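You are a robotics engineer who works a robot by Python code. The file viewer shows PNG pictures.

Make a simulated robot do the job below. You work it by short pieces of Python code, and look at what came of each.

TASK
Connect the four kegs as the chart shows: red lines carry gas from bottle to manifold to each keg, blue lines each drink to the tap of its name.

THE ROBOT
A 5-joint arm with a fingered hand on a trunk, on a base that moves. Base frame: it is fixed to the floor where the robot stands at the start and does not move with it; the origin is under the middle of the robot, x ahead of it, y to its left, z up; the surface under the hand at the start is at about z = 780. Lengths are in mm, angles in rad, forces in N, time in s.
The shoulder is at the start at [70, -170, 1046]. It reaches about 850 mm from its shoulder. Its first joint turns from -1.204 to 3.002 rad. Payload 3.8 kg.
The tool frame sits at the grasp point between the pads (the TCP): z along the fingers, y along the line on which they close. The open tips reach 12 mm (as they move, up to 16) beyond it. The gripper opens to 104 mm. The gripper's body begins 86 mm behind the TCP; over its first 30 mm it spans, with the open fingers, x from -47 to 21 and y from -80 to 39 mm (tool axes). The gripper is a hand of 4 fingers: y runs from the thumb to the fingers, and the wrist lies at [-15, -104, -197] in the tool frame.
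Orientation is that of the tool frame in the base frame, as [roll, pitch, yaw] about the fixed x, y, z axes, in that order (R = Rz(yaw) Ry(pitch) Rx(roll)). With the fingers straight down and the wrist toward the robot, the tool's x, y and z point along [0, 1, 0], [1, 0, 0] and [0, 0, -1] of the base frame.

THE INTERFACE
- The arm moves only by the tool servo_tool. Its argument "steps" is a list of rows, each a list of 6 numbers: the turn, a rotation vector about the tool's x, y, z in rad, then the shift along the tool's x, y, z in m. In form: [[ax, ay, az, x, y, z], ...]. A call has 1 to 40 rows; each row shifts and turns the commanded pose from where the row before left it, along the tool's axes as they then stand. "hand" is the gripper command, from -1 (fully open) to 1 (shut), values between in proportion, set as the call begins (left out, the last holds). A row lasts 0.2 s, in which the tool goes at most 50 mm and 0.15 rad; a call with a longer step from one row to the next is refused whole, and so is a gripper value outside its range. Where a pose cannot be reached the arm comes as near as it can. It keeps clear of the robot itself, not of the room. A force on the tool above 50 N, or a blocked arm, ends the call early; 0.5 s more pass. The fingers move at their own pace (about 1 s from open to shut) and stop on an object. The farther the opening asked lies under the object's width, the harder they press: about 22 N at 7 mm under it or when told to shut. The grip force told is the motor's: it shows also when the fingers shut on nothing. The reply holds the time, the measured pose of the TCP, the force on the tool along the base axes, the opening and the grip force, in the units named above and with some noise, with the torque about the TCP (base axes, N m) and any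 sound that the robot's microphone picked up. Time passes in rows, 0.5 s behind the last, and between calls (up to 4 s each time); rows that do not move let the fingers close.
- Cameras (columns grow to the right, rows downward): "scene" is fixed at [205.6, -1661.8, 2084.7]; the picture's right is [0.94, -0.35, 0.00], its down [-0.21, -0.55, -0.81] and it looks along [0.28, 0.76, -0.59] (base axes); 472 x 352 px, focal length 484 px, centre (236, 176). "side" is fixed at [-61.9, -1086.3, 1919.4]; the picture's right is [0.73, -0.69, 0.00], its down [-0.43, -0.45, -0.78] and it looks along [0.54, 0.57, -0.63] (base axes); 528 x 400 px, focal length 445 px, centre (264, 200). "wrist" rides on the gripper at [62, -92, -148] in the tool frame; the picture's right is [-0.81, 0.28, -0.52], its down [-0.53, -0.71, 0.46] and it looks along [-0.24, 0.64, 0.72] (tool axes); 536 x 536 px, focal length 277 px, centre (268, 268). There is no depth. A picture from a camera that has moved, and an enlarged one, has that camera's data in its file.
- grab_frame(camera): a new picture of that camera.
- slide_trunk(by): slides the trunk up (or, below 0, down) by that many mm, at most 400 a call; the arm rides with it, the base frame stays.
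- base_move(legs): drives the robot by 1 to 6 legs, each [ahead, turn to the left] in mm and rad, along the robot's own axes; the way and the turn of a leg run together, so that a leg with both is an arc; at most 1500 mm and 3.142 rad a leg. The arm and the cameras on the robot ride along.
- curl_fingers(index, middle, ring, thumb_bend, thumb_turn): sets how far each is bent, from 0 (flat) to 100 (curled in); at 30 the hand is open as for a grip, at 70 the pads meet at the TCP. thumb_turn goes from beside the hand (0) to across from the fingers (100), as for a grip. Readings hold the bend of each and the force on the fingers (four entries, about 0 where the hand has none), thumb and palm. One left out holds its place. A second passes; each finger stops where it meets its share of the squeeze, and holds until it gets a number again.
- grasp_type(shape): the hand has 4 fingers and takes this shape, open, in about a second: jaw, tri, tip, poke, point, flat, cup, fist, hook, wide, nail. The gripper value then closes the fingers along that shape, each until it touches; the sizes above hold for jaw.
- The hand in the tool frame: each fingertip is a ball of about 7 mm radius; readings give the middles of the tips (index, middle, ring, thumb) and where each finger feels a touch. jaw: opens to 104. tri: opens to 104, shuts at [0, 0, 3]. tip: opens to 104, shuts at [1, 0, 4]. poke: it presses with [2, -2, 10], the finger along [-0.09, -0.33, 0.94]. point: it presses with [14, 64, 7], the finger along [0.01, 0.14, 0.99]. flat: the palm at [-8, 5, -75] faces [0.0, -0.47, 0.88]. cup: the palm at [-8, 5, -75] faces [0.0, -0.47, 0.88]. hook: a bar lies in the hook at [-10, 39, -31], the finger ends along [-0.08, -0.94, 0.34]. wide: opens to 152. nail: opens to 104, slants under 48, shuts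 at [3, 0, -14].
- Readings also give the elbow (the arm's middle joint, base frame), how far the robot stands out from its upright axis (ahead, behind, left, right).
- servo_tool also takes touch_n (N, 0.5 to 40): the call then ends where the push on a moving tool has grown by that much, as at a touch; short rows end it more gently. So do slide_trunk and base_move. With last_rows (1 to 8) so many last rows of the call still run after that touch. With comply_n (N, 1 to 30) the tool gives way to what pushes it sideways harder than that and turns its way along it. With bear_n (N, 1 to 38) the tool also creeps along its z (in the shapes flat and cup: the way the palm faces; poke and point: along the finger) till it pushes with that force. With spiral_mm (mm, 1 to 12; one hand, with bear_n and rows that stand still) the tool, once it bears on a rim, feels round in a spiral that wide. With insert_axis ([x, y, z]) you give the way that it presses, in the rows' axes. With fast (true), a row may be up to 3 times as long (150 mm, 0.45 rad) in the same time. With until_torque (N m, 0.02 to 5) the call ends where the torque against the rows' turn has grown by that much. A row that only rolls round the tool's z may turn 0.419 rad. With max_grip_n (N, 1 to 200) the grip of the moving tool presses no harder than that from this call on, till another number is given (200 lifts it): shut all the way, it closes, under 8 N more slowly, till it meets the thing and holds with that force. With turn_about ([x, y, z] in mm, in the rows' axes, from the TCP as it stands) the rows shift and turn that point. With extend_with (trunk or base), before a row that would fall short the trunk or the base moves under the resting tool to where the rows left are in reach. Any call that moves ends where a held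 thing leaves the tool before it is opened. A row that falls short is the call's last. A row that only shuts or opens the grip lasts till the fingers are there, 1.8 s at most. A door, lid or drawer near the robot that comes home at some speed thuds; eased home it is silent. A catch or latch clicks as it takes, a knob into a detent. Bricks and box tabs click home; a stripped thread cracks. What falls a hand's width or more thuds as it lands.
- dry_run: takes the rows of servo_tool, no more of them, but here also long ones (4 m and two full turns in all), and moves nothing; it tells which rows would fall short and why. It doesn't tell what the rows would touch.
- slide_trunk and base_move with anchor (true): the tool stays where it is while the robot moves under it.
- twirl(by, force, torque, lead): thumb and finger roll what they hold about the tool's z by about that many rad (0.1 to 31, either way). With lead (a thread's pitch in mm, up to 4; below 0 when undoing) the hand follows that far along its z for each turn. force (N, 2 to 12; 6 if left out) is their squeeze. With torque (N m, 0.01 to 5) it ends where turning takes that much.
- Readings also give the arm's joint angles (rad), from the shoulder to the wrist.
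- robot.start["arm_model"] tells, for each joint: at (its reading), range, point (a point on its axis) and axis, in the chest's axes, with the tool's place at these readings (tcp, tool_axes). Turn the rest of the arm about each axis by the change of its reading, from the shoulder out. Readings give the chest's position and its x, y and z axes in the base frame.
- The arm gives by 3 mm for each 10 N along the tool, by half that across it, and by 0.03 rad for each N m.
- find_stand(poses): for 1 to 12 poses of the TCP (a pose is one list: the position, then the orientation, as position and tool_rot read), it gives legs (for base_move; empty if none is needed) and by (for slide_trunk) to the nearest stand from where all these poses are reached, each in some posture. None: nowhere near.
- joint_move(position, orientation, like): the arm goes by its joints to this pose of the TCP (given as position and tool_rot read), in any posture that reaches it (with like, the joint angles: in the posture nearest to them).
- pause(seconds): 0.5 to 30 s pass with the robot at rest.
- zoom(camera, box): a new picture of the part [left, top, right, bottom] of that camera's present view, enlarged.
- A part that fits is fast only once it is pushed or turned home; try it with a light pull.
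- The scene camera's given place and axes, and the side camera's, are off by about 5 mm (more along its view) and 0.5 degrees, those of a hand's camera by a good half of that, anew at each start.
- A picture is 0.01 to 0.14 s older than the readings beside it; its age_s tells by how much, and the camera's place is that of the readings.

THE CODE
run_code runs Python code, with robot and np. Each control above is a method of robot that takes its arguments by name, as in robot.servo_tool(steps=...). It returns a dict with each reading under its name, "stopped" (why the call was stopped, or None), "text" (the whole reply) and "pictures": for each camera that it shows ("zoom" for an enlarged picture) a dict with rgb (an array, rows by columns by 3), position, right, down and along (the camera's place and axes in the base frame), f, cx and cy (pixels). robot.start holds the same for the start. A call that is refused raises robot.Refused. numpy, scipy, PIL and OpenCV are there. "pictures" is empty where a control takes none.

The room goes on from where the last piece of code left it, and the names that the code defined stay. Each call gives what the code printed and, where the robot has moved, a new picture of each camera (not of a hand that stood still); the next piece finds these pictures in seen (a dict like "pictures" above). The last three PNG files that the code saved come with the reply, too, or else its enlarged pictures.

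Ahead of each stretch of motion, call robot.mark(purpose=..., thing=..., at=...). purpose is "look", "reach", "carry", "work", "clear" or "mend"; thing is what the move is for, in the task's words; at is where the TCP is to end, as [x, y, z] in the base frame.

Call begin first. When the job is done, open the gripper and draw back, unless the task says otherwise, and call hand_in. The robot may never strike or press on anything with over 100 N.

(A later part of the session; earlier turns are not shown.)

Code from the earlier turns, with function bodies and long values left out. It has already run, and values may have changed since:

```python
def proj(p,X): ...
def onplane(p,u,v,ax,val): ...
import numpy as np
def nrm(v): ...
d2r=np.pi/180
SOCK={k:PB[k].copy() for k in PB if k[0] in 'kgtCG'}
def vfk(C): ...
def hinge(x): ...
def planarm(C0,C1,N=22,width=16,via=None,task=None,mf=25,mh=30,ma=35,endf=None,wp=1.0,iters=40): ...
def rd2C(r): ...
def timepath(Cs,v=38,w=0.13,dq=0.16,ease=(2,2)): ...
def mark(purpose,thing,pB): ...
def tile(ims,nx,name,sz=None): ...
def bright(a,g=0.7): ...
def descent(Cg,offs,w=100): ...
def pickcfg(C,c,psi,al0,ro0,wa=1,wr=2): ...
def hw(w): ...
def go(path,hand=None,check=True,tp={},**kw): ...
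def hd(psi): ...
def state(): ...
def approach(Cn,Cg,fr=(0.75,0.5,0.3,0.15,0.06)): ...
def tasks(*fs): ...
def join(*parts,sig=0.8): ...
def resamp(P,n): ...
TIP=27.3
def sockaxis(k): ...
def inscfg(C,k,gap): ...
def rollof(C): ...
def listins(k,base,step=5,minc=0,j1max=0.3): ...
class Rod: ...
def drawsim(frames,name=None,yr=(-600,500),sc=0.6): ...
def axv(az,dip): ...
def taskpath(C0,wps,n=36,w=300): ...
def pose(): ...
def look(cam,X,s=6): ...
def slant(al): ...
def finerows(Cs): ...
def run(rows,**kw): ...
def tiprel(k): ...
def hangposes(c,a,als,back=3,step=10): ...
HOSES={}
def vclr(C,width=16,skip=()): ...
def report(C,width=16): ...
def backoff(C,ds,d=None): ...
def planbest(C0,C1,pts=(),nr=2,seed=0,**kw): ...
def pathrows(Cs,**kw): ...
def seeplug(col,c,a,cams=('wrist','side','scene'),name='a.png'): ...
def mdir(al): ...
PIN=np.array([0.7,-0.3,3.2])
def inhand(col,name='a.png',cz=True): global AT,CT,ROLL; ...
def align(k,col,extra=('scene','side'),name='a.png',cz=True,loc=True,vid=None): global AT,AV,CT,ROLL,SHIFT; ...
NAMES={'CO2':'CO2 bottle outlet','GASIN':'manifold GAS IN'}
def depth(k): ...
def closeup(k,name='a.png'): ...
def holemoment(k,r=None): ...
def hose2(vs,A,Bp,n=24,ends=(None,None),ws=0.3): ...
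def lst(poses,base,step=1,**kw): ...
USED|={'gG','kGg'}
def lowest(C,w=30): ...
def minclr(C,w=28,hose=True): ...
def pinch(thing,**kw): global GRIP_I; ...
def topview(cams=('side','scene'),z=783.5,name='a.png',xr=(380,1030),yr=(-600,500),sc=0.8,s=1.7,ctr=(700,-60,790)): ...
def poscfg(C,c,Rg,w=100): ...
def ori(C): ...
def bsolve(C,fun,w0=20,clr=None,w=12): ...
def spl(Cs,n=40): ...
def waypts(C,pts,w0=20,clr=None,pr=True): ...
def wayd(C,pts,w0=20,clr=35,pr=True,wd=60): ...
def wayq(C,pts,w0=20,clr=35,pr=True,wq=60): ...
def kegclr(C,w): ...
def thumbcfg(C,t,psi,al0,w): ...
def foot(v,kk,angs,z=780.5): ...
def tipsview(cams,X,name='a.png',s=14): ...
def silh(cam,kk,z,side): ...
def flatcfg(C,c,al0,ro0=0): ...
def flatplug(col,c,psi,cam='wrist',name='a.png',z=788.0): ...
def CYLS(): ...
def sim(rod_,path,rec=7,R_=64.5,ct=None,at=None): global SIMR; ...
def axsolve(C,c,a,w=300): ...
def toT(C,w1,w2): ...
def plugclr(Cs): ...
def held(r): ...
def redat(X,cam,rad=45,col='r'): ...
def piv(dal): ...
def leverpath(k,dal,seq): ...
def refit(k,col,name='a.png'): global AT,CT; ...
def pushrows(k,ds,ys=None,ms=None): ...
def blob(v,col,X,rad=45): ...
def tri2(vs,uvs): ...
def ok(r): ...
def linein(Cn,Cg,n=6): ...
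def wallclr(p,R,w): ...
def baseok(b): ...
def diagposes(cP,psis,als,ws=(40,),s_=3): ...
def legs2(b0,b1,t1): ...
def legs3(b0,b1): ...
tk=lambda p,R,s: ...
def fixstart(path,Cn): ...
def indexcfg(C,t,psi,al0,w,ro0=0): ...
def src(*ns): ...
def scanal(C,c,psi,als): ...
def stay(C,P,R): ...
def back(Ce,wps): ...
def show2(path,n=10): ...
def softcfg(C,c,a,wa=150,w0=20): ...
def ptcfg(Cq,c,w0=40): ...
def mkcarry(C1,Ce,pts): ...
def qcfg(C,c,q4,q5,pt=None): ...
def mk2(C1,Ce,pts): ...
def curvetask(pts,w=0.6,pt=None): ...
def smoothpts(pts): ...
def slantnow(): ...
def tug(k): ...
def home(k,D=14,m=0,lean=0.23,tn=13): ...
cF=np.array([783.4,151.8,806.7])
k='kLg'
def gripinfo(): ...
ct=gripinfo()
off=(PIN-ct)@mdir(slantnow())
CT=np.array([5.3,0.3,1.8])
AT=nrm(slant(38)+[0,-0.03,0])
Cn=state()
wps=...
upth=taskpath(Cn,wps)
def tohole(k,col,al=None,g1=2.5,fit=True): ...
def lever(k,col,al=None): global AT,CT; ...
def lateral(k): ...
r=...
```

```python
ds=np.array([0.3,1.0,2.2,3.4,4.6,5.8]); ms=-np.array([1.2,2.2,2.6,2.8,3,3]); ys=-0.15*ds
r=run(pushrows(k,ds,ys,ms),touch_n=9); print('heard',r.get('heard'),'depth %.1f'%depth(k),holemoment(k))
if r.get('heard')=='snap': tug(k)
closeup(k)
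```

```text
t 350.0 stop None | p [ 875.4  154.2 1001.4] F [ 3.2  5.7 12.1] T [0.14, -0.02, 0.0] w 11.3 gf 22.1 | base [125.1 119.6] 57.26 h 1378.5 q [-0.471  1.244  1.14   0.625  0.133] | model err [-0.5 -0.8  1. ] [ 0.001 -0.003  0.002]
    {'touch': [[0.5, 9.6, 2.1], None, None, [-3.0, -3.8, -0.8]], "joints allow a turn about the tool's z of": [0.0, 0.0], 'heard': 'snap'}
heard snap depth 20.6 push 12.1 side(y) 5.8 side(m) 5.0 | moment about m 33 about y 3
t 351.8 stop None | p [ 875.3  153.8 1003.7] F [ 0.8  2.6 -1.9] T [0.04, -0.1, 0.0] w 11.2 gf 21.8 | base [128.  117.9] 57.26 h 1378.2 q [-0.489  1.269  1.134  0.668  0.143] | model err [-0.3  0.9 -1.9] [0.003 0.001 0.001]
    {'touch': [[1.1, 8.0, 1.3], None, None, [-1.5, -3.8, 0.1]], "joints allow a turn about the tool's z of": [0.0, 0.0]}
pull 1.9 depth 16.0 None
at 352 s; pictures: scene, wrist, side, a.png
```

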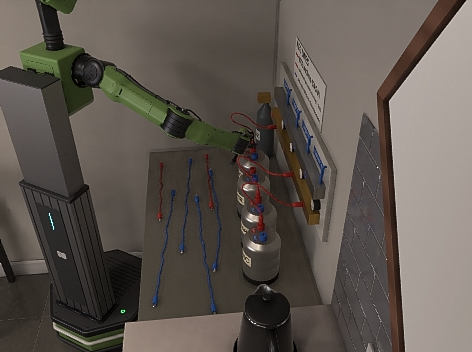

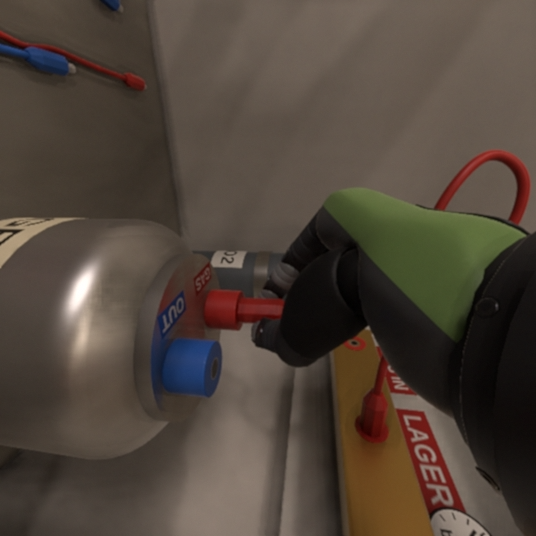

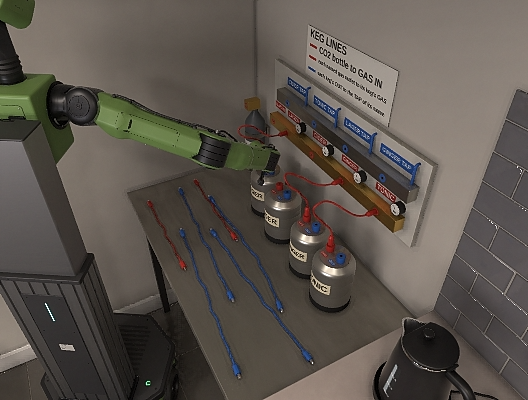

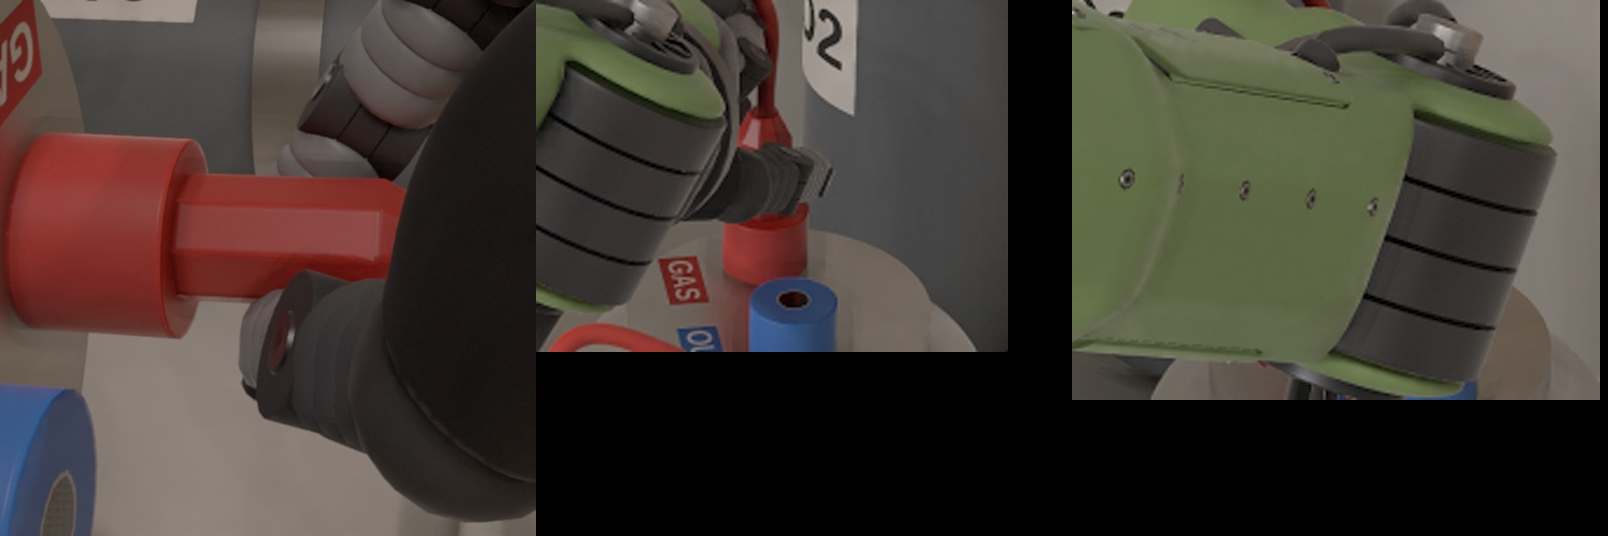

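```python
USED.add('kLg'); SHIFT=np.zeros(3)
cP,aP=seeplug('r',[681,409,788],hd(90*d2r),cams=('side','scene'))
cP=onplane(*( (lambda v:(v,*proj(v,cP)))(look('side',cP,12))),2,788.0); print(cP)
Cn=state(); psiP=np.arctan2(aP[1],aP[0]); aP=hd(psiP)
for seed in ([0.04,0.3,1.13,-0.33,1.4],):
    Cg,al,ro,e,ey=pickcfg(np.r_[Cn[:4],seed],np.r_[(cP-4*aP)[:2],789.3],psiP,42,0,wa=1,wr=2); print(Cg[4:].round(2),al,ro,e,report(Cg,28))
print({k_:v.shape for k_,v in HOSES.items()},HOSES['R3'][::3].round())
```

```text
plug at [681.  409.1 789.3] axis [-0.003  0.999  0.034] heading 90.2 dip -2.0 mask fit [680.8 411.2 789.7]
[681.47668304 410.76221347 788.        ]
[ 0.04  0.29  1.15 -0.29  1.4 ] 43.44317942374379 1.9710742358388178 0.007540100934491722 fing 1@0 hand 37@0 arm 103@0 body 208@0 self 142@0 cam 90@0 hose 380@0 jlim 0.69
{'R3': (26, 3), 'R4': (26, 3)} [[ 963. -186. 1084.]
 [ 905. -163. 1075.]
 [ 870. -147. 1089.]
 [ 838. -143. 1115.]
 [ 807. -150. 1141.]
 [ 781. -167. 1136.]
 [ 803. -182. 1106.]
 [ 827. -188. 1073.]
 [ 843. -182. 1035.]]
at 352 s; pictures: a.png
```

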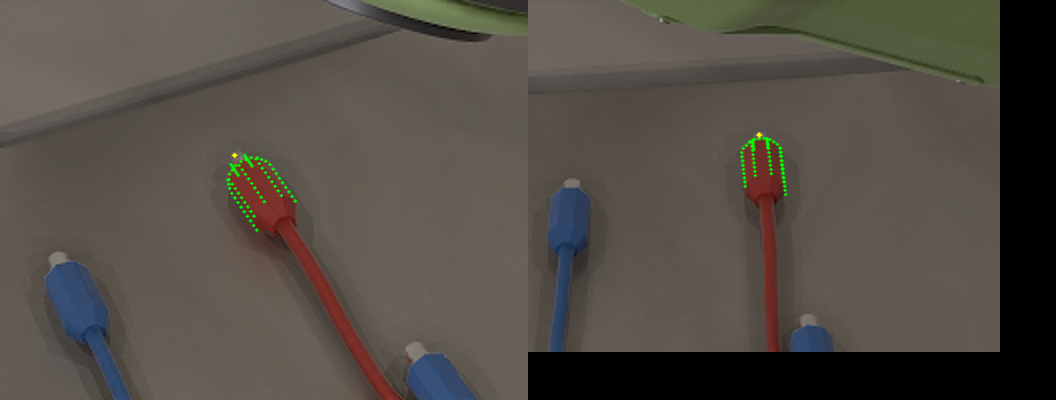

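```python
HOSES['R5']=resamp(np.array([(930,153,1084),(900,160,1080),(865,175,1095),(830,178,1125),(800,170,1145),(780,160,1130),(815,152,1100),(850,150,1075),(872,153,1035.)]),24)
HOSES['R5b']=resamp(np.array([(900,165,1080),(850,230,1070),(800,260,1080),(780,230,1110),(820,180,1100.)]),14)
p,R=pose(); dback=nrm(np.r_[-R[:2,2],0])
bo=backoff(Cn,[12,30,60],d=dback+[0,0,0.1]); print(report(bo,34),bo[-1][4:].round(2))
Ch=descent(Cg,[np.array([0,-6,12]),np.array([0,-14,32])])[-1]; print(ori(Ch),report(Ch,28))
mid=planbest(bo[-1],Ch,width=30,nr=1,task=lambda p,R,s:np.c_[1.0*hinge(830-p[:,2]-(1-hinge(0.9-s)/0.9)*15)],pts=[(700,200,930)])
p1=join(Cn,bo,mid[1:]); print(report(p1[10:],30),len(timepath(p1))); print(vfk(p1)[0][::7].round())
```

```text
fing 23@0 hand 55@0 arm 99@2 body 208@0 self 261@0 cam 90@2 hose -1@0 jlim 0.58 [-0.57  1.29  0.99  1.09  0.16]
psi 90 al 43 ro 2 fing 33@0 hand 69@0 arm 134@0 body 208@0 self 149@0 cam 90@0 hose 191@0 jlim 0.74
costs [13918, 13918, 13918]
fing 19@5 hand 56@27 arm 58@15 body 208@0 self 149@73 cam 90@0 hose 22@0 jlim 0.60 24
[[ 873.  153. 1007.]
 [ 841.  136. 1010.]
 [ 808.  149. 1009.]
 [ 787.  186.  996.]
 [ 774.  214.  976.]
 [ 764.  239.  955.]
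 [ 754.  262.  934.]
 [ 744.  285.  914.]
 [ 733.  307.  894.]
 [ 722.  329.  875.]
 [ 710.  351.  856.]
 [ 696.  372.  838.]]
at 352 s; pictures: none, as the robot has not moved
```

```python
bo=backoff(Cn,[12,30,60,85],d=dback+[0,0,0.05])
mid=planarm(bo[-1],Ch,width=30,mo=45,task=lambda p,R,s:np.c_[1.0*hinge(830-p[:,2]-(1-hinge(0.9-s)/0.9)*15),1.0*hinge(p[:,0]-735-hinge(0.2-s)*400)])[0]
p1=join(Cn,bo,mid[1:]); print(report(p1[14:],30),len(timepath(p1))); print(vfk(p1)[0][::7].round())
if minclr(p1[14:],30).min()>22:
    mark('clear','the plug in the '+NAMES[k],vfk(bo[-1])[0][0])
    rows,Ct=pathrows(p1,dq=0.14); rows=[[0.]*6]+rows; d=robot.dry_run(steps=rows); print(d['text'][:60])
    if 'every row is in reach' in d['text']:
        r=run(rows,hand=hw(29)); print((rd2C(r)-p1[-1])[3:].round(3))
        HOSES.pop('R5b')
        c_,a_=flatplug('r',cP,90,'wrist',name='a.png')
```

```text
fing 19@0 hand 48@13 arm 57@15 body 208@0 self 149@72 cam 90@0 hose 37@0 jlim 0.58 25
[[ 873.  153. 1007.]
 [ 839.  133. 1008.]
 [ 801.  119. 1005.]
 [ 769.  141.  987.]
 [ 746.  171.  965.]
 [ 733.  200.  944.]
 [ 726.  229.  925.]
 [ 721.  256.  906.]
 [ 716.  283.  889.]
 [ 710.  309.  872.]
 [ 704.  334.  856.]
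 [ 695.  359.  841.]
 [ 685.  383.  827.]]
at 352 s; pictures: none, as the robot has not moved
```

```python
mark('clear','the plug in the '+NAMES[k],vfk(bo[-1])[0][0])
rows,Ct=pathrows(p1,dq=0.14); rows=[[0.]*6]+rows; d=robot.dry_run(steps=rows); print(d['text'][:60])
if 'every row is in reach' in d['text']:
    r=run(rows,hand=hw(29)); print((rd2C(r)-p1[-1])[3:].round(3))
    HOSES.pop('R5b')
    c_,a_=flatplug('r',cP,90,'wrist',name='a.png')
vs=[look(cm,np.array([850,150,1060.]),4) for cm in ('side','scene')]; tile([bright(v['rgb']) for v in vs],2,'b.png')
```

```text
every row is in reach
fingertips at the last pose, as now be
t 358.1 stop None | p [680.5 388.5 823.3] F [ 0.7 -0.4 -0.3] T [0.0, 0.0, 0.03] w 27.9 gf 0.0 | base [125.4 119.7] 57.26 h 1376.8 q [-0.051  0.346  1.358 -0.421  1.459] | model err [ 0.2 -0.9  0.4] [0.004 0.    0.   ]
    {"joints allow a turn about the tool's z of": [0.349, 0.0]}
[-2.405 -0.009  0.004  0.017 -0.011  0.002]
flat plug [679.7 411.5 788. ] heading 89.8 raw [680.2 412.  786.8] [ 0.03  1.   -0.06]
at 358 s; pictures: scene, wrist, side, a.png, b.png
```

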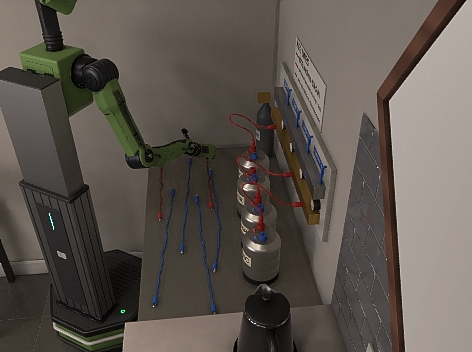

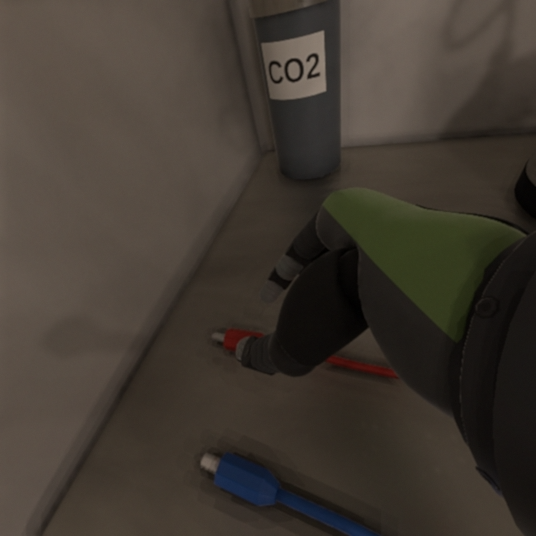

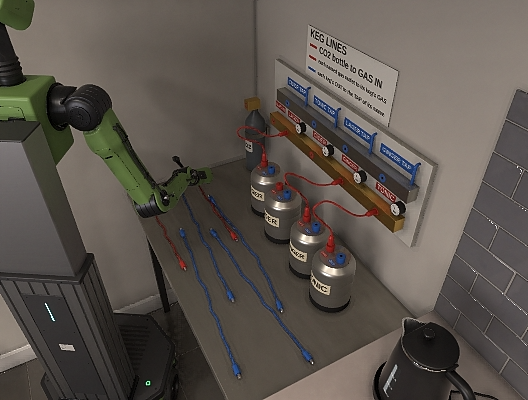

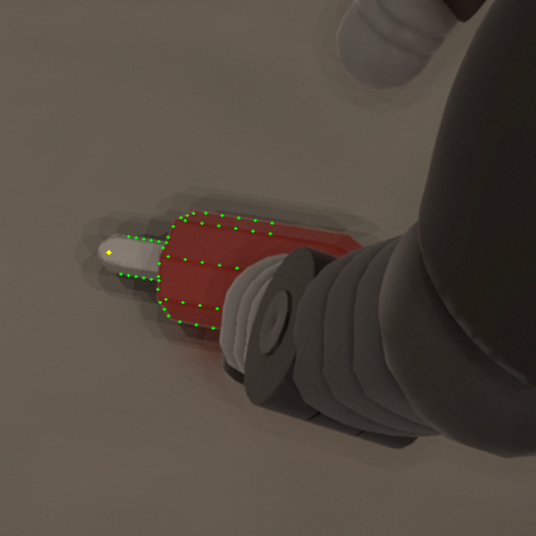

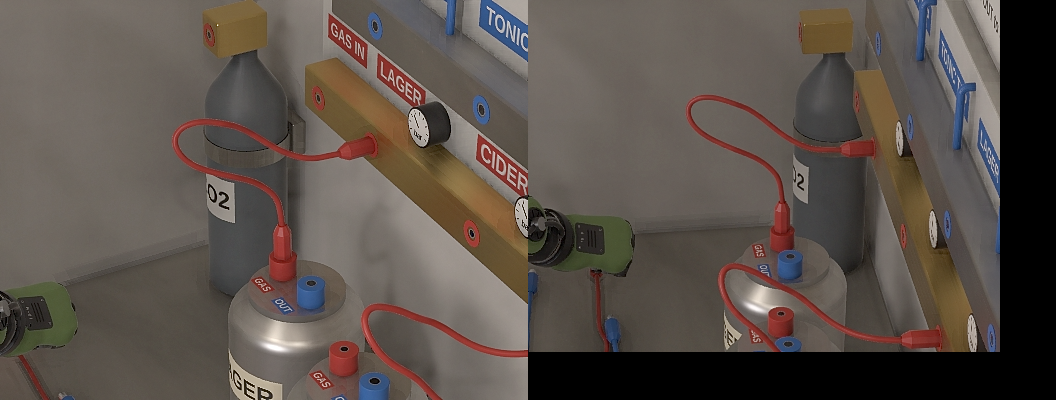

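```python
A=np.array([(338,153),(315,158),(290,155),(262,142),(240,127),(215,121),(190,124),(176,137),(180,158),(200,170),(240,179),(268,190),(280,205),(284,228.)])
Bq=np.array([(840,149),(815,148),(790,141),(765,126),(735,107),(710,97),(693,99),(688,110),(700,132),(730,150),(765,167),(778,182),(782,205.)])-[528,0]
H=hose2(vs,A,Bq,n=26,ends=(SOCK['gL'],SOCK['kLg'])); print(H[::2].round()); HOSES['R5']=H
cP,aP=c_.copy(),a_.copy(); psiP=np.arctan2(aP[1],aP[0]); Cn=state()
Cg,al,ro,e,ey=pickcfg(Cn,np.r_[(cP-4*aP)[:2],789.5],psiP,42,0,wa=1,wr=2); print(Cg[4:].round(2),al,ro,e,report(Cg,28))
k='gC'
for a_s in (42,34,26):
    CT,AT=PIN+4*slant(a_s),slant(a_s)
    Ce=inscfg(np.r_[Cn[:4],0.14,1.11,1.22,-1.73,2.29],k,24)[0]; Ci=inscfg(Ce,k,-14)[0]; print(a_s,Ce[4:].round(2),'%.0f'%rollof(Ce),report(Ce,12),'\n  ',Ci[4:].round(2),report(Ci,12))
```

```text
[[ 964.  154. 1084.]
 [ 928.  154. 1085.]
 [ 893.  155. 1091.]
 [ 863.  151. 1110.]
 [ 837.  143. 1133.]
 [ 812.  133. 1155.]
 [ 788.  153. 1153.]
 [ 779.  172. 1126.]
 [ 797.  167. 1099.]
 [ 820.  140. 1096.]
 [ 847.  144. 1074.]
 [ 865.  147. 1044.]
 [ 871.  151. 1009.]]
[ 0.03  0.29  1.16 -0.31  1.41] 43.64684812010645 2.4492409650965006 0.009349741157413632 fing 1@0 hand 36@0 arm 104@0 body 207@0 self 142@0 cam 90@0 hose 226@0 jlim 0.69
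42 [-0.14  1.15  1.48 -1.8   2.57] -21 fing 49@0 hand 96@0 arm 155@0 body 207@0 self 248@0 cam 90@0 hose -1@0 jlim 0.21 
   [ 0.01  1.12  1.31 -1.66  2.51] fing 11@0 hand 58@0 arm 118@0 body 207@0 self 246@0 cam 90@0 hose -23@0 jlim 0.35
34 [-0.01  1.11  1.4  -1.85  2.39] -22 fing 49@0 hand 73@0 arm 135@0 body 207@0 self 245@0 cam 90@0 hose -16@0 jlim 0.16 
   [ 0.14  1.09  1.22 -1.7   2.32] fing 11@0 hand 35@0 arm 99@0 body 207@0 self 243@0 cam 90@0 hose -8@0 jlim 0.30
26 [ 0.12  1.08  1.31 -1.89  2.22] -21 fing 49@0 hand 49@0 arm 113@0 body 207@0 self 242@0 cam 90@0 hose -7@0 jlim 0.11 
   [ 0.29  1.06  1.11 -1.74  2.16] fing 11@0 hand 11@0 arm 78@0 body 207@0 self 242@0 cam 90@0 hose 19@0 jlim 0.27
at 358 s; pictures: none, as the robot has not moved
```

```python
for hh in (1410,1440,1475):
  for a_s in (36,30):
    CT,AT=PIN+4*slant(a_s),slant(a_s)
    Ce=inscfg(np.r_[Cn[:3],hh,0.14,1.11,1.22,-1.73,2.29],k,24)[0]; Ci=inscfg(Ce,k,-14)[0]; print(hh,a_s,Ce[4:].round(2),'%.0f'%rollof(Ce),report(Ce,12),'\n      ',Ci[4:].round(2),report(Ci,12))
CT,AT=PIN+4.5*slant(39),slant(39)
listins('kCg',Cn[:3],step=6,minc=10,j1max=0.6)
lst(hangposes(np.array([748,-14,809.]),nrm([-0.2,0,-1]),(37,),back=4.5,step=6),Cn[:3],j1max=0.6)
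```

```text
1410 36 [-0.04  1.08  1.37 -1.77  2.48] -18 fing 49@0 hand 79@0 arm 140@0 body 207@0 self 241@0 cam 90@0 hose -7@0 jlim 0.24 
       [ 0.11  1.06  1.19 -1.62  2.41] fing 11@0 hand 41@0 arm 103@0 body 207@0 self 239@0 cam 90@0 hose -6@0 jlim 0.39
1410 30 [ 0.05  1.05  1.31 -1.8   2.35] -19 fing 49@0 hand 61@0 arm 124@0 body 207@0 self 239@0 cam 90@0 hose -7@0 jlim 0.20 
       [ 0.21  1.04  1.11 -1.65  2.28] fing 11@0 hand 23@0 arm 88@0 body 207@0 self 238@0 cam 90@0 hose 10@0 jlim 0.35
1440 36 [-0.04  1.03  1.32 -1.69  2.52] -15 fing 49@0 hand 79@0 arm 139@0 body 207@0 self 236@0 cam 90@0 hose 2@0 jlim 0.32 
       [ 0.11  1.02  1.13 -1.54  2.45] fing 11@0 hand 41@0 arm 103@0 body 207@0 self 235@0 cam 90@0 hose 1@0 jlim 0.46
1440 30 [ 0.05  1.01  1.25 -1.73  2.38] -16 fing 49@0 hand 61@0 arm 123@0 body 207@0 self 234@0 cam 90@0 hose -1@0 jlim 0.28 
       [ 0.21  1.    1.05 -1.58  2.31] fing 11@0 hand 24@0 arm 88@0 body 207@0 self 234@0 cam 90@0 hose 15@0 jlim 0.43
1475 36 [-0.03  0.98  1.25 -1.59  2.56] -12 fing 49@0 hand 79@0 arm 139@0 body 207@0 self 231@0 cam 90@0 hose 10@0 jlim 0.41 
       [ 0.12  0.97  1.05 -1.44  2.48] fing 11@0 hand 42@0 arm 103@0 body 207@0 self 230@0 cam 90@0 hose 12@0 jlim 0.52
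1475 30 [ 0.06  0.97  1.18 -1.63  2.42] -13 fing 49@0 hand 61@0 arm 123@0 body 207@0 self 229@0 cam 90@0 hose 8@0 jlim 0.37 
       [ 0.22  0.96  0.96 -1.48  2.34] fing 11@0 hand 25@0 arm 89@0 body 207@0 self 230@0 cam 90@0 hose 23@0 jlim 0.53
   -90 1383 [-0.09  1.02  1.47 -1.64  0.66] turn -10.2 0.0 hand 74 arm 143
   -84 1398 [-0.17  1.03  1.5  -1.55  0.67] turn -12.8 0.0 hand 74 arm 150
   -78 1408 [-0.25  1.05  1.54 -1.46  0.7 ] turn -15.6 0.0 hand 74 arm 157
   -72 1414 [-0.32  1.07  1.57 -1.38  0.72] turn -18.6 0.0 hand 74 arm 164
   -66 1416 [-0.62  1.26  1.66 -1.15  0.91] turn 3.7 22.3 hand 75 arm 181
   -60 1413 [-0.71  1.34  1.69 -1.11  1.  ] turn 0.5 24.6 hand 76 arm 180
   -54 1406 [-0.91  1.51  1.71 -1.07  1.24] turn -41.5 1.8 hand 75 arm 178
   24 1454 [-0.61  1.15  0.79  0.97 -0.07] turn 8.4 0.0 hand 78 arm 133
   30 1427 [-0.65  1.22  0.75  1.1  -0.07] turn 7.7 0.0 hand 78 arm 127
   36 1397 [-0.68  1.28  0.71  1.23 -0.07] turn 7.0 0.0 hand 73 arm 123
   42 1365 [-0.7   1.34  0.66  1.37 -0.08] turn 6.1 0.0 hand 69 arm 106
   48 1327 [-0.71  1.41  0.59  1.51 -0.08] turn 5.1 0.0 hand 69 arm 89
   54 1281 [-0.72  1.48  0.5   1.68 -0.07] turn 3.8 0.0 hand 69 arm 72
   60 1214 [-0.71  1.57  0.37  1.89 -0.04] turn 1.7 0.0 hand 68 arm 56
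   (37, -6) 1454 [-0.42  0.7   0.76  0.49 -0.16] arm 127 hand 58 fing 25 hose 176
   (37, 0) 1426 [-0.52  0.77  0.86  0.53 -0.12] arm 119 hand 58 fing 25 hose 165
   (37, 6) 1401 [-0.59  0.84  0.91  0.61 -0.1 ] arm 103 hand 59 fing 23 hose 154
   (37, 12) 1377 [-0.65  0.9   0.93  0.71 -0.09] arm 86 hand 59 fing 22 hose 139
   (37, 18) 1355 [-0.7   0.96  0.94  0.81 -0.08] arm 69 hand 58 fing 20 hose 123
   (37, 24) 1332 [-0.74  1.01  0.92  0.92 -0.09] arm 51 hand 57 fing 19 hose 107
   (37, 30) 1308 [-0.77  1.07  0.9   1.04 -0.09] arm 33 hand 46 fing 17 hose 91
at 358 s; pictures: none, as the robot has not moved
```

```python
HH=1452; CT,AT=PIN+4*slant(43),slant(43); CT0,AT0=CT.copy(),AT.copy()
CT,AT=piv(-9); Ce=inscfg(np.r_[Cn[:3],HH,0.,1.0,1.3,-1.7,2.4],k,24)[0]; Ci=inscfg(Ce,k,-14)[0]
C1=Cg.copy(); C1[3]=HH
rd0=Rod(np.array([cP-22*aP,[678,37+22,788]]),337); rd0.rest(cP,aP)
res=[]
for pts in ([(680,411,862),(690,340,960),(705,230,1060),(735,110,1130),(790,15,1160),(850,-22,1135),(890,-19,1098)],
            [(680,411,862),(680,330,950),(690,210,1050),(720,80,1125),(790,-15,1150),(850,-32,1128),(890,-22,1096)]):
    carry,cost=planarm(C1,Ce,width=12,mo=35,task=curvetask(smoothpts(pts+[tuple(vfk(Ce)[0][0])]),0.8))[:2]; show2(carry,11); print(cost,report(carry,12),len(timepath(carry,v=45,w=0.14,dq=0.145)))
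    print('hose clr',vclr(carry,12)['hose'].min(1).round())
    full=np.vstack([np.linspace(Cg,C1,5),carry[1:],inscfg(Ce,k,5)[0],Ci])
    rd1,fr=sim(rd0,full,rec=12,ct=piv(-5)[0],at=piv(-5)[1]); res.append((carry,rd1,fr)); print([f[0][-1].round() for f in fr][3:])
drawsim(res[0][2],'sim.png')
```

```text
[680. 411. 864.] [0.01 0.99 0.17] [ 0.03  0.29  1.16 -0.31  1.41] y [ 1.   -0.   -0.04] clr 75
[687. 381. 905.] [0.09 0.99 0.12] [-0.06  0.37  1.44 -0.57  1.54] y [ 0.99 -0.08 -0.09] clr 105
[691. 347. 948.] [0.18 0.98 0.05] [-0.15  0.47  1.68 -0.85  1.67] y [ 0.98 -0.17 -0.1 ] clr 105
[695. 308. 991.] [ 0.28  0.96 -0.04] [-0.21  0.59  1.89 -1.12  1.8 ] y [ 0.95 -0.28 -0.09] clr 105
[ 700.  262. 1030.] [ 0.4   0.91 -0.12] [-0.26  0.72  2.05 -1.38  1.92] y [ 0.91 -0.4  -0.03] clr 82
[ 709.  210. 1065.] [ 0.52  0.82 -0.21] [-0.31  0.86  2.16 -1.63  2.04] y [ 0.85 -0.52  0.08] clr 50
[ 730.  154. 1093.] [ 0.65  0.71 -0.29] [-0.35  0.99  2.18 -1.82  2.1 ] y [ 0.76 -0.6   0.23] clr 50
[ 770.   94. 1113.] [ 0.76  0.55 -0.34] [-0.37  1.1   2.07 -1.92  2.14] y [ 0.64 -0.65  0.4 ] clr 67
[ 819.   33. 1122.] [ 0.88  0.36 -0.3 ] [-0.35  1.15  1.86 -1.93  2.19] y [ 0.47 -0.72  0.51] clr 65
[ 865.   -8. 1115.] [ 0.96  0.21 -0.19] [-0.26  1.12  1.61 -1.84  2.29] y [ 0.28 -0.82  0.5 ] clr 51
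[ 912.  -16. 1084.] [ 1. -0. -0.] [-0.01  1.01  1.27 -1.67  2.49] y [-0.   -0.97  0.25] clr 17
46967.40072609193 fing 49@21 hand 73@21 arm 134@21 body 207@0 self 142@0 cam 90@21 hose 2@21 jlim 0.08 22
hose clr [184. 169. 158. 150. 141. 117.  96.  79.  67.  50.  35.  32.  35.  39.  52.  47.  50.  45.  36.  25.  17.   2.]
end [array([717., -11., 806.]), array([-0.41,  0.23, -0.88])] tq y [-0.47  0.24  0.39  0.51  0.52  0.53  0.62  0.7   0.55  0.66]
[array([679.,  12., 791.]), array([685.,  11., 788.]), array([687.,  12., 783.]), array([688.,  12., 783.]), array([688.,  12., 783.]), array([688.,  12., 783.]), array([698.,   5., 784.]), array([700.,   3., 783.]), array([706.,  -5., 783.])]
[680. 411. 864.] [0.01 0.99 0.17] [ 0.03  0.29  1.16 -0.31  1.41] y [ 1.   -0.   -0.04] clr 75
[682. 376. 901.] [0.03 1.   0.06] [-0.07  0.38  1.44 -0.58  1.45] y [ 1.   -0.02 -0.04] clr 105
[683. 337. 941.] [ 0.05  1.   -0.06] [-0.16  0.48  1.69 -0.85  1.49] y [ 1.   -0.05 -0.03] clr 105
[684. 294. 981.] [ 0.09  0.97 -0.2 ] [-0.23  0.6   1.9  -1.12  1.53] y [ 1.   -0.09  0.01] clr 105
[ 687.  245. 1020.] [ 0.16  0.92 -0.35] [-0.29  0.74  2.07 -1.39  1.58] y [ 0.99 -0.15  0.07] clr 84
[ 697.  191. 1055.] [ 0.27  0.83 -0.49] [-0.34  0.88  2.17 -1.63  1.64] y [ 0.96 -0.22  0.16] clr 56
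[ 719.  133. 1085.] [ 0.41  0.69 -0.6 ] [-0.38  1.01  2.18 -1.82  1.69] y [ 0.91 -0.3   0.28] clr 50
[ 762.   73. 1106.] [ 0.59  0.51 -0.62] [-0.39  1.11  2.06 -1.92  1.78] y [ 0.8  -0.41  0.43] clr 65
[ 816.   19. 1118.] [ 0.79  0.35 -0.5 ] [-0.36  1.16  1.83 -1.93  1.95] y [ 0.6  -0.59  0.54] clr 65
[ 864.  -13. 1116.] [ 0.93  0.22 -0.29] [-0.25  1.13  1.59 -1.84  2.17] y [ 0.34 -0.78  0.53] clr 49
[ 912.  -16. 1084.] [ 1. -0. -0.] [-0.01  1.01  1.27 -1.67  2.49] y [-0.   -0.97  0.25] clr 17
49105.84204401687 fing 49@21 hand 73@21 arm 134@21 body 207@0 self 142@0 cam 90@21 hose 2@21 jlim 0.07 24
hose clr [184. 170. 160. 152. 140. 116.  95.  79.  69.  58.  41.  34.  35.  39.  50.  56.  50.  33.  34.  25.  17.   2.]
end [array([742., -43., 805.]), array([-0.37,  0.38, -0.85])] tq y [-0.47  0.24  0.39  0.53  0.5   0.59  0.77  0.74  0.45  0.57]
[array([678.,   1., 791.]), array([684.,  -3., 788.]), array([689.,  -2., 783.]), array([689.,  -3., 783.]), array([689.,  -3., 783.]), array([698., -16., 787.]), array([733., -33., 784.]), array([733., -33., 782.]), array([732., -33., 783.])]
at 358 s; pictures: sim.png
```

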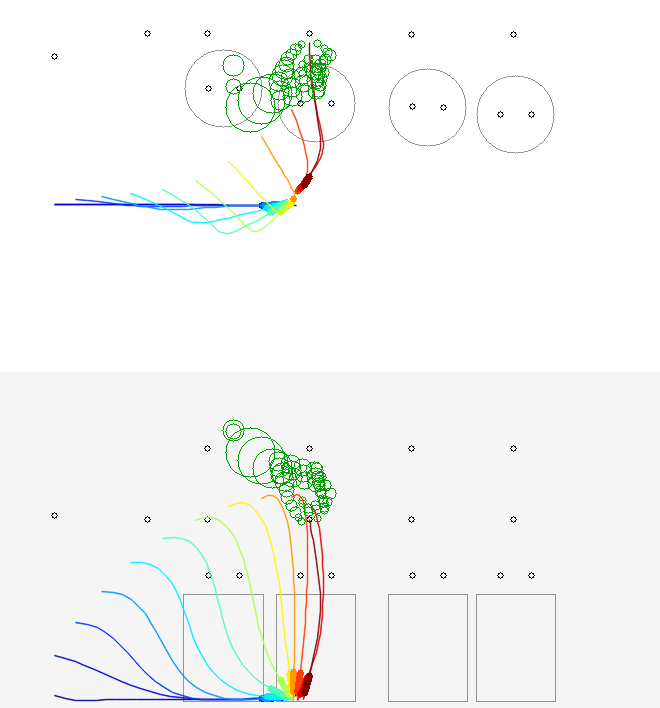

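```python
res=[]
for pts,w in (([(680,411,862),(690,370,985),(705,280,1085),(738,150,1150),(795,35,1180),(855,-12,1165),(893,-18,1118)],1.3),
              ([(680,411,862),(690,370,985),(705,280,1085),(738,150,1150),(795,35,1190),(858,-8,1178),(896,-17,1125)],2.0)):
    carry,cost=planarm(C1,Ce,width=12,mo=30,task=curvetask(smoothpts(pts+[tuple(vfk(Ce)[0][0])]),w))[:2]; show2(carry,11); print(cost,report(carry,12),len(timepath(carry,v=45,w=0.14,dq=0.145)))
    print('hose clr',vclr(carry,12)['hose'].min(1).round())
    full=np.vstack([np.linspace(Cg,C1,5),carry[1:],inscfg(Ce,k,5)[0],Ci])
    rd1,fr=sim(rd0,full,rec=16,ct=piv(-12)[0],at=piv(-12)[1]); res.append((carry,rd1,fr)); print([f[0][-1].round() for f in fr][5:])
drawsim(res[0][2],'sim.png')
```

```text
[680. 411. 864.] [0.01 0.99 0.17] [ 0.03  0.29  1.16 -0.31  1.41] y [ 1.   -0.   -0.04] clr 75
[687. 393. 926.] [-0.06  1.    0.06] [-0.06  0.38  1.49 -0.56  1.36] y [1.   0.05 0.04] clr 100
[692. 365. 988.] [-0.11  0.99 -0.09] [-0.13  0.51  1.77 -0.83  1.31] y [0.98 0.12 0.13] clr 105
[ 698.  324. 1043.] [-0.12  0.95 -0.29] [-0.18  0.66  2.   -1.1   1.26] y [0.96 0.18 0.21] clr 105
[ 708.  270. 1089.] [-0.07  0.85 -0.52] [-0.22  0.84  2.17 -1.38  1.2 ] y [0.94 0.23 0.26] clr 87
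[ 721.  206. 1126.] [ 0.04  0.69 -0.72] [-0.26  1.01  2.26 -1.64  1.16] y [0.93 0.25 0.28] clr 64
[ 742.  139. 1154.] [ 0.17  0.48 -0.86] [-0.31  1.15  2.25 -1.85  1.13] y [0.93 0.2  0.3 ] clr 41
[ 782.   76. 1166.] [ 0.33  0.3  -0.9 ] [-0.34  1.24  2.09 -1.93  1.18] y [0.93 0.05 0.36] clr 63
[ 828.   22. 1165.] [ 0.55  0.25 -0.8 ] [-0.31  1.25  1.85 -1.93  1.4 ] y [ 0.83 -0.24  0.5 ] clr 73
[ 869.  -10. 1144.] [ 0.81  0.24 -0.53] [-0.21  1.18  1.61 -1.87  1.79] y [ 0.56 -0.6   0.57] clr 58
[ 912.  -16. 1084.] [ 1. -0. -0.] [-0.01  1.01  1.27 -1.67  2.49] y [-0.   -0.97  0.25] clr 17
54182.27629975019 fing 49@21 hand 73@21 arm 134@21 body 207@0 self 142@0 cam 90@21 hose 2@21 jlim 0.08 29
hose clr [184. 167. 155. 149. 128. 109.  95.  88.  72.  58.  49.  30.  26.  29.  48.  56.  58.  43.  43.  35.  22.   2.]
end [array([777., -37., 801.]), array([ 0.07, -0.66, -0.74])] tq y [-0.91  0.2   0.44  0.62  0.81  0.87  0.74  0.68  0.49  0.4 ]
[array([677.,  40., 783.]), array([684.,  62., 783.]), array([726., 120., 788.]), array([726.,  65., 827.]), array([724.,  17., 852.]), array([725., -18., 865.]), array([737., -42., 857.]), array([761., -54., 827.]), array([780., -53., 784.]), array([780., -53., 782.]), array([778., -54., 783.])]
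[680. 411. 864.] [0.01 0.99 0.17] [ 0.03  0.29  1.16 -0.31  1.41] y [ 1.   -0.   -0.04] clr 75
[686. 392. 930.] [0.12 0.96 0.24] [-0.09  0.39  1.49 -0.52  1.65] y [ 0.99 -0.1  -0.11] clr 101
[691. 363. 993.] [0.24 0.94 0.26] [-0.19  0.52  1.77 -0.76  1.89] y [ 0.97 -0.2  -0.16] clr 105
[ 698.  323. 1047.] [0.36 0.9  0.22] [-0.28  0.7   2.   -1.02  2.14] y [ 0.93 -0.33 -0.17] clr 103
[ 707.  272. 1089.] [0.51 0.84 0.16] [-0.36  0.89  2.18 -1.31  2.39] y [ 0.86 -0.5  -0.12] clr 73
[ 720.  212. 1123.] [0.66 0.74 0.12] [-0.45  1.08  2.29 -1.58  2.62] y [ 0.75 -0.67 -0.01] clr 52
[ 743.  146. 1149.] [0.79 0.6  0.13] [-0.54  1.24  2.3  -1.82  2.81] y [ 0.58 -0.8   0.17] clr 49
[ 790.   77. 1166.] [0.88 0.44 0.19] [-0.6   1.33  2.14 -1.94  2.92] y [ 0.36 -0.86  0.35] clr 59
[ 845.   13. 1173.] [0.94 0.27 0.23] [-0.53  1.31  1.88 -1.93  2.89] y [ 0.14 -0.88  0.45] clr 92
[ 881.  -15. 1151.] [0.97 0.13 0.19] [-0.35  1.2   1.65 -1.83  2.75] y [ 0.05 -0.91  0.4 ] clr 63
[ 912.  -16. 1084.] [ 1. -0. -0.] [-0.01  1.01  1.27 -1.67  2.49] y [-0.   -0.97  0.25] clr 17
68701.79541443774 fing 49@21 hand 73@21 arm 134@21 body 207@0 self 142@0 cam 90@15 hose 2@21 jlim 0.07 23
hose clr [184. 169. 158. 152. 130. 107.  88.  74.  58.  41.  37.  34.  34.  37.  44.  63.  77.  61.  48.  33.  19.   2.]
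end [array([776., -38., 803.]), array([-0.05,  0.59, -0.8 ])] tq y [-0.91  0.17  0.28  0.39  0.49  0.55  0.65  0.58  0.34  0.32]
[array([679.,  35., 784.]), array([679.,  37., 783.]), array([679.,  37., 783.]), array([679.,  37., 783.]), array([679.,  37., 784.]), array([708.,  54., 785.]), array([739.,  21., 791.]), array([773., -14., 794.]), array([775., -23., 783.]), array([775., -23., 782.]), array([775., -23., 782.])]
at 358 s; pictures: sim.png
```

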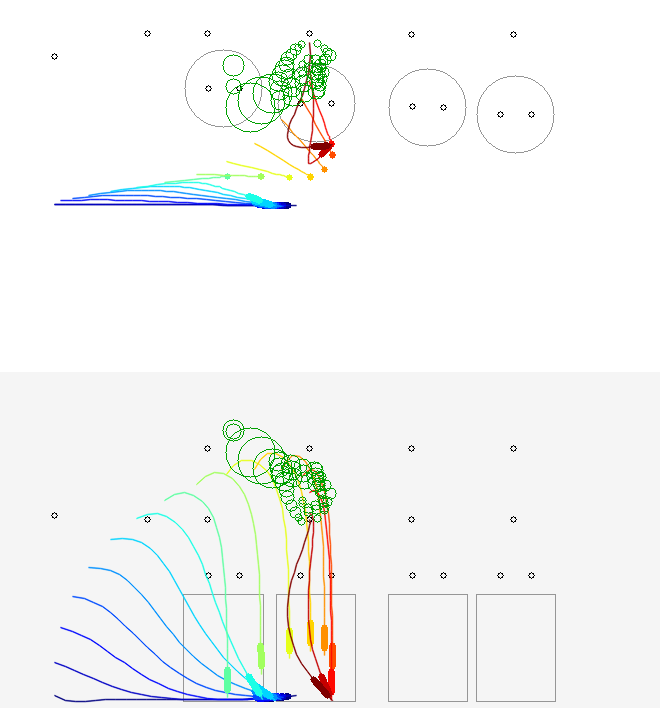

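```python
res=[]
def dipw(d0,w): 
    return lambda p,R,s:np.c_[w*np.sin(np.pi*s)*((R@AT)[:,2]+np.sin(d0*d2r)*np.sin(np.pi*s**1.5))]
for pts,w,d0 in (([(680,411,862),(688,365,975),(700,270,1070),(730,140,1135),(785,35,1155),(840,-8,1133),(878,-16,1100)],1.3,25),
              ([(680,411,862),(688,365,975),(700,270,1070),(730,140,1135),(785,35,1155),(840,-8,1133),(878,-16,1100)],1.3,38),
              ([(680,411,862),(688,365,975),(700,270,1075),(732,140,1145),(790,40,1165),(840,-2,1135),(875,-14,1098)],1.6,30)):
    carry,cost=planarm(C1,Ce,width=12,mo=30,task=tasks(curvetask(smoothpts(pts+[tuple(vfk(Ce)[0][0])]),w),dipw(d0,60)))[:2]; show2(carry,8); print(cost,report(carry,12),len(timepath(carry,v=45,w=0.14,dq=0.145)))
    print('hose clr',vclr(carry,12)['hose'].min(1).round())
    full=np.vstack([np.linspace(Cg,C1,5),carry[1:],inscfg(Ce,k,5)[0],Ci])
    rd1,fr=sim(rd0,full,rec=20,ct=piv(-8)[0],at=piv(-8)[1]); res.append((carry,rd1,fr)); print([tuple(f[0][-1].round().astype(int).tolist()) for f in fr][7:])
```

```text
[680. 411. 864.] [0.01 0.99 0.17] [ 0.03  0.29  1.16 -0.31  1.41] y [ 1.   -0.   -0.04] clr 75
[688. 376. 949.] [0.01 1.   0.06] [-0.11  0.43  1.62 -0.7   1.47] y [ 1.   -0.01  0.01] clr 105
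[ 694.  319. 1027.] [ 0.06  0.99 -0.12] [-0.21  0.65  1.98 -1.1   1.55] y [ 1.   -0.05  0.08] clr 102
[ 705.  241. 1086.] [ 0.21  0.92 -0.34] [-0.29  0.9   2.2  -1.51  1.67] y [ 0.97 -0.15  0.19] clr 68
[ 733.  148. 1126.] [ 0.44  0.73 -0.53] [-0.38  1.12  2.25 -1.84  1.77] y [ 0.89 -0.27  0.37] clr 44
[ 795.   53. 1137.] [ 0.69  0.46 -0.56] [-0.42  1.22  2.   -1.93  1.87] y [ 0.73 -0.43  0.54] clr 69
[ 860.   -9. 1117.] [ 0.91  0.26 -0.33] [-0.28  1.14  1.63 -1.84  2.13] y [ 0.4  -0.74  0.54] clr 46
[ 912.  -16. 1084.] [ 1. -0. -0.] [-0.01  1.01  1.27 -1.67  2.49] y [-0.   -0.97  0.25] clr 17
51008.48051527239 fing 49@21 hand 73@21 arm 134@21 body 207@0 self 142@0 cam 90@21 hose 2@21 jlim 0.07 25
hose clr [184. 169. 157. 151. 130. 106.  87.  73.  66.  53.  42.  30.  29.  33.  51.  54.  55.  39.  31.  26.  16.   2.]
end [array([757., -26., 802.]), array([-0.31, -0.6 , -0.74])] tq y [-0.66  0.23  0.42  0.53  0.59  0.84  0.79  0.71  0.41  0.48]
[(677, 23, 783), (677, 23, 783), (677, 23, 783), (678, 35, 784), (683, 62, 789), (687, 33, 802), (697, 8, 808), (712, -15, 808), (729, -32, 799), (749, -41, 783), (749, -41, 782), (749, -41, 782), (749, -41, 783)]
[680. 411. 864.] [0.01 0.99 0.17] [ 0.03  0.29  1.16 -0.31  1.41] y [ 1.   -0.   -0.04] clr 75
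[688. 376. 950.] [-0.04  1.    0.02] [-0.11  0.44  1.63 -0.7   1.4 ] y [1.   0.04 0.04] clr 105
[ 695.  317. 1029.] [-0.02  0.98 -0.21] [-0.2   0.65  1.98 -1.11  1.41] y [0.99 0.05 0.13] clr 103
[ 706.  237. 1089.] [ 0.11  0.88 -0.47] [-0.28  0.9   2.21 -1.52  1.47] y [0.97 0.   0.23] clr 66
[ 732.  142. 1129.] [ 0.33  0.66 -0.67] [-0.36  1.12  2.25 -1.85  1.53] y [ 0.93 -0.1   0.36] clr 43
[ 794.   50. 1139.] [ 0.59  0.41 -0.7 ] [-0.4   1.22  2.   -1.93  1.65] y [ 0.81 -0.3   0.51] clr 69
[ 859.   -9. 1119.] [ 0.87  0.26 -0.41] [-0.26  1.14  1.63 -1.84  2.01] y [ 0.47 -0.69  0.55] clr 44
[ 912.  -16. 1084.] [ 1. -0. -0.] [-0.01  1.01  1.27 -1.67  2.49] y [-0.   -0.97  0.25] clr 17
50372.4616001352 fing 49@21 hand 73@21 arm 134@21 body 207@0 self 142@0 cam 90@21 hose 2@21 jlim 0.07 26
hose clr [184. 168. 156. 150. 128. 105.  88.  75.  65.  51.  45.  30.  28.  30.  46.  54.  53.  36.  29.  26.  17.   2.]
end [array([762., -30., 802.]), array([-0.25, -0.63, -0.74])] tq y [-0.66  0.23  0.44  0.56  0.74  0.87  0.78  0.7   0.43  0.47]
[(676, 23, 783), (676, 24, 783), (678, 35, 783), (693, 81, 784), (691, 50, 803), (693, 18, 817), (702, -7, 822), (714, -25, 819), (734, -40, 804), (756, -46, 783), (756, -46, 782), (756, -46, 782), (756, -46, 783)]
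[680. 411. 864.] [0.01 0.99 0.17] [ 0.03  0.29  1.16 -0.31  1.41] y [ 1.   -0.   -0.04] clr 75
[687. 376. 951.] [-0.02  1.    0.04] [-0.11  0.44  1.63 -0.69  1.43] y [1.   0.02 0.03] clr 105
[ 694.  319. 1031.] [ 0.    0.99 -0.16] [-0.21  0.66  1.99 -1.1   1.47] y [0.99 0.02 0.12] clr 103
[ 705.  241. 1094.] [ 0.12  0.9  -0.42] [-0.29  0.92  2.22 -1.5   1.54] y [ 0.97 -0.03  0.23] clr 68
[ 733.  148. 1139.] [ 0.34  0.69 -0.64] [-0.37  1.15  2.27 -1.83  1.58] y [ 0.92 -0.1   0.38] clr 43
[ 794.   56. 1151.] [ 0.58  0.42 -0.7 ] [-0.42  1.26  2.03 -1.93  1.66] y [ 0.81 -0.26  0.52] clr 70
[ 854.   -5. 1123.] [ 0.86  0.27 -0.43] [-0.29  1.16  1.66 -1.86  1.99] y [ 0.49 -0.67  0.56] clr 45
[ 912.  -16. 1084.] [ 1. -0. -0.] [-0.01  1.01  1.27 -1.67  2.49] y [-0.   -0.97  0.25] clr 17
53016.616268815014 fing 49@21 hand 73@21 arm 134@21 body 207@0 self 142@0 cam 90@21 hose 2@21 jlim 0.07 27
hose clr [184. 168. 157. 150. 128. 105.  88.  75.  67.  53.  47.  32.  28.  31.  46.  55.  55.  42.  30.  28.  17.   2.]
end [array([762., -30., 802.]), array([-0.26, -0.62, -0.74])] tq y [-0.66  0.23  0.43  0.55  0.73  0.86  0.76  0.69  0.43  0.46]
[(676, 24, 783), (676, 25, 783), (680, 46, 783), (693, 88, 789), (693, 51, 813), (696, 22, 828), (705, -3, 834), (718, -24, 829), (735, -39, 812), (756, -46, 784), (756, -46, 782), (756, -46, 782), (755, -46, 783)]
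at 358 s; pictures: none, as the robot has not moved
```

```python
ptsC=[(680,411,862),(688,365,975),(700,270,1070),(730,145,1135),(785,45,1155),(840,6,1133),(878,-6,1100)]
carry=planarm(C1,Ce,width=12,mo=22,task=tasks(curvetask(smoothpts(ptsC+[tuple(vfk(Ce)[0][0])]),1.3),dipw(25,60)))[0]
print('hose clr',vclr(carry,12)['hose'].min(1).round())
full=np.vstack([np.linspace(Cg,C1,5),carry[1:],inscfg(Ce,k,5)[0],Ci]); rd1,fr=sim(rd0,full,rec=20,ct=piv(-8)[0],at=piv(-8)[1]); print([tuple(f[0][-1].round().astype(int).tolist()) for f in fr][7:])
def tablepick(Cg,cP,col,thing,al):
    global CT,AT
    Cn=state(); path=join(approach(Cn,Cg,fr=(0.7,0.4,0.15)),sig=0.3); print(report(path,28))
    mark('reach',thing,vfk(Cg)[0][0]); r=go(path,tp=dict(v=13,w=0.06))
    p,R=pose(); e=p+R@PIN-cP; print('rel',e.round(1),ori(state()))
    if r is None or abs(e@R[:,1])>2.5 or e[2]>3.5: print('NOT PINCHED'); return None
    r=pinch(''); CT,AT=PIN+4*slant(al),slant(al); inhand(col); gripinfo(); print(r['finger forces'],r['fingertips'][0],r['fingertips'][3]); return r
r=tablepick(Cg,cP,'r','the Cider gas line\'s plug',43)
```

```text
hose clr [184. 169. 158. 151. 134. 110.  91.  76.  68.  56.  47.  31.  24.  27.  41.  47.  48.  49.  35.  24.  14.   2.]
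end [array([756., -43., 804.]), array([-0.25,  0.49, -0.84])] tq y [-0.66  0.22  0.42  0.53  0.61  0.83  0.8   0.74  0.43  0.44]
[(677, 23, 784), (677, 23, 783), (677, 23, 783), (678, 38, 784), (686, 71, 787), (690, 39, 803), (699, 14, 809), (713, -6, 808), (731, -22, 799), (750, -30, 783), (750, -30, 782), (750, -30, 782), (749, -30, 782)]
fing 1@7 hand 36@7 arm 104@7 body 207@0 self 142@7 cam 90@0 hose 203@0 jlim 0.69
t 359.4 stop None | p [680.2 404.2 792.8] F [ 0.4 -0.9  2.6] T [0.01, -0.06, -0.05] w 27.9 gf 0.0 | base [125.7 117.8] 57.26 h 1376.3 q [ 0.033  0.295  1.169 -0.312  1.415] | model err [-0.7  0.   0.4] [-0.     0.001  0.   ]
    {'touch': [[-5.2, 21.7, 11.3], None, None, None], "joints allow a turn about the tool's z of": [0.524, 0.0]}
   rows 5 miss [ 0.2 -0.5  1.5] [ 0.06 -0.06  0.  ] dq [-1.541 -0.001  0.002  0.01  -0.006  0.001]
rel [ 0.5 -4.1  3.4] psi 90 al 44 ro 2
t 360.9 stop None | p [680.8 405.3 791.8] F [ 1.1 -0.3  2.8] T [0.01, -0.08, 0.0] w 8.9 gf 22.4 | base [126.  118.1] 57.27 h 1376.3 q [ 0.033  0.293  1.169 -0.314  1.415] | model err [0.6 0.4 0. ] [-0.002 -0.002  0.   ]
    {'mean force': [0.64, -0.23, 2.87], 'touch': [[-0.3, 8.4, 4.9], None, None, [-0.5, -8.4, 2.1]], "joints allow a turn about the tool's z of": [0.524, 0.0]}
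in hand [ 2.1 -0.3  6.4] slant 44.6 yaw 0.4 roll 2 score 0.96 pinch mid -0.4
[ 2.  -0.1  6.6] pinch beyond axis -1.5 back 3.3
[22.8, 0.1, 0.1, 0.1, 20.3, 0.0] [0.7, 11.5, 3.8] [0.7, -13.1, 2.8]
at 361 s; pictures: scene, wrist, side, a.png
```

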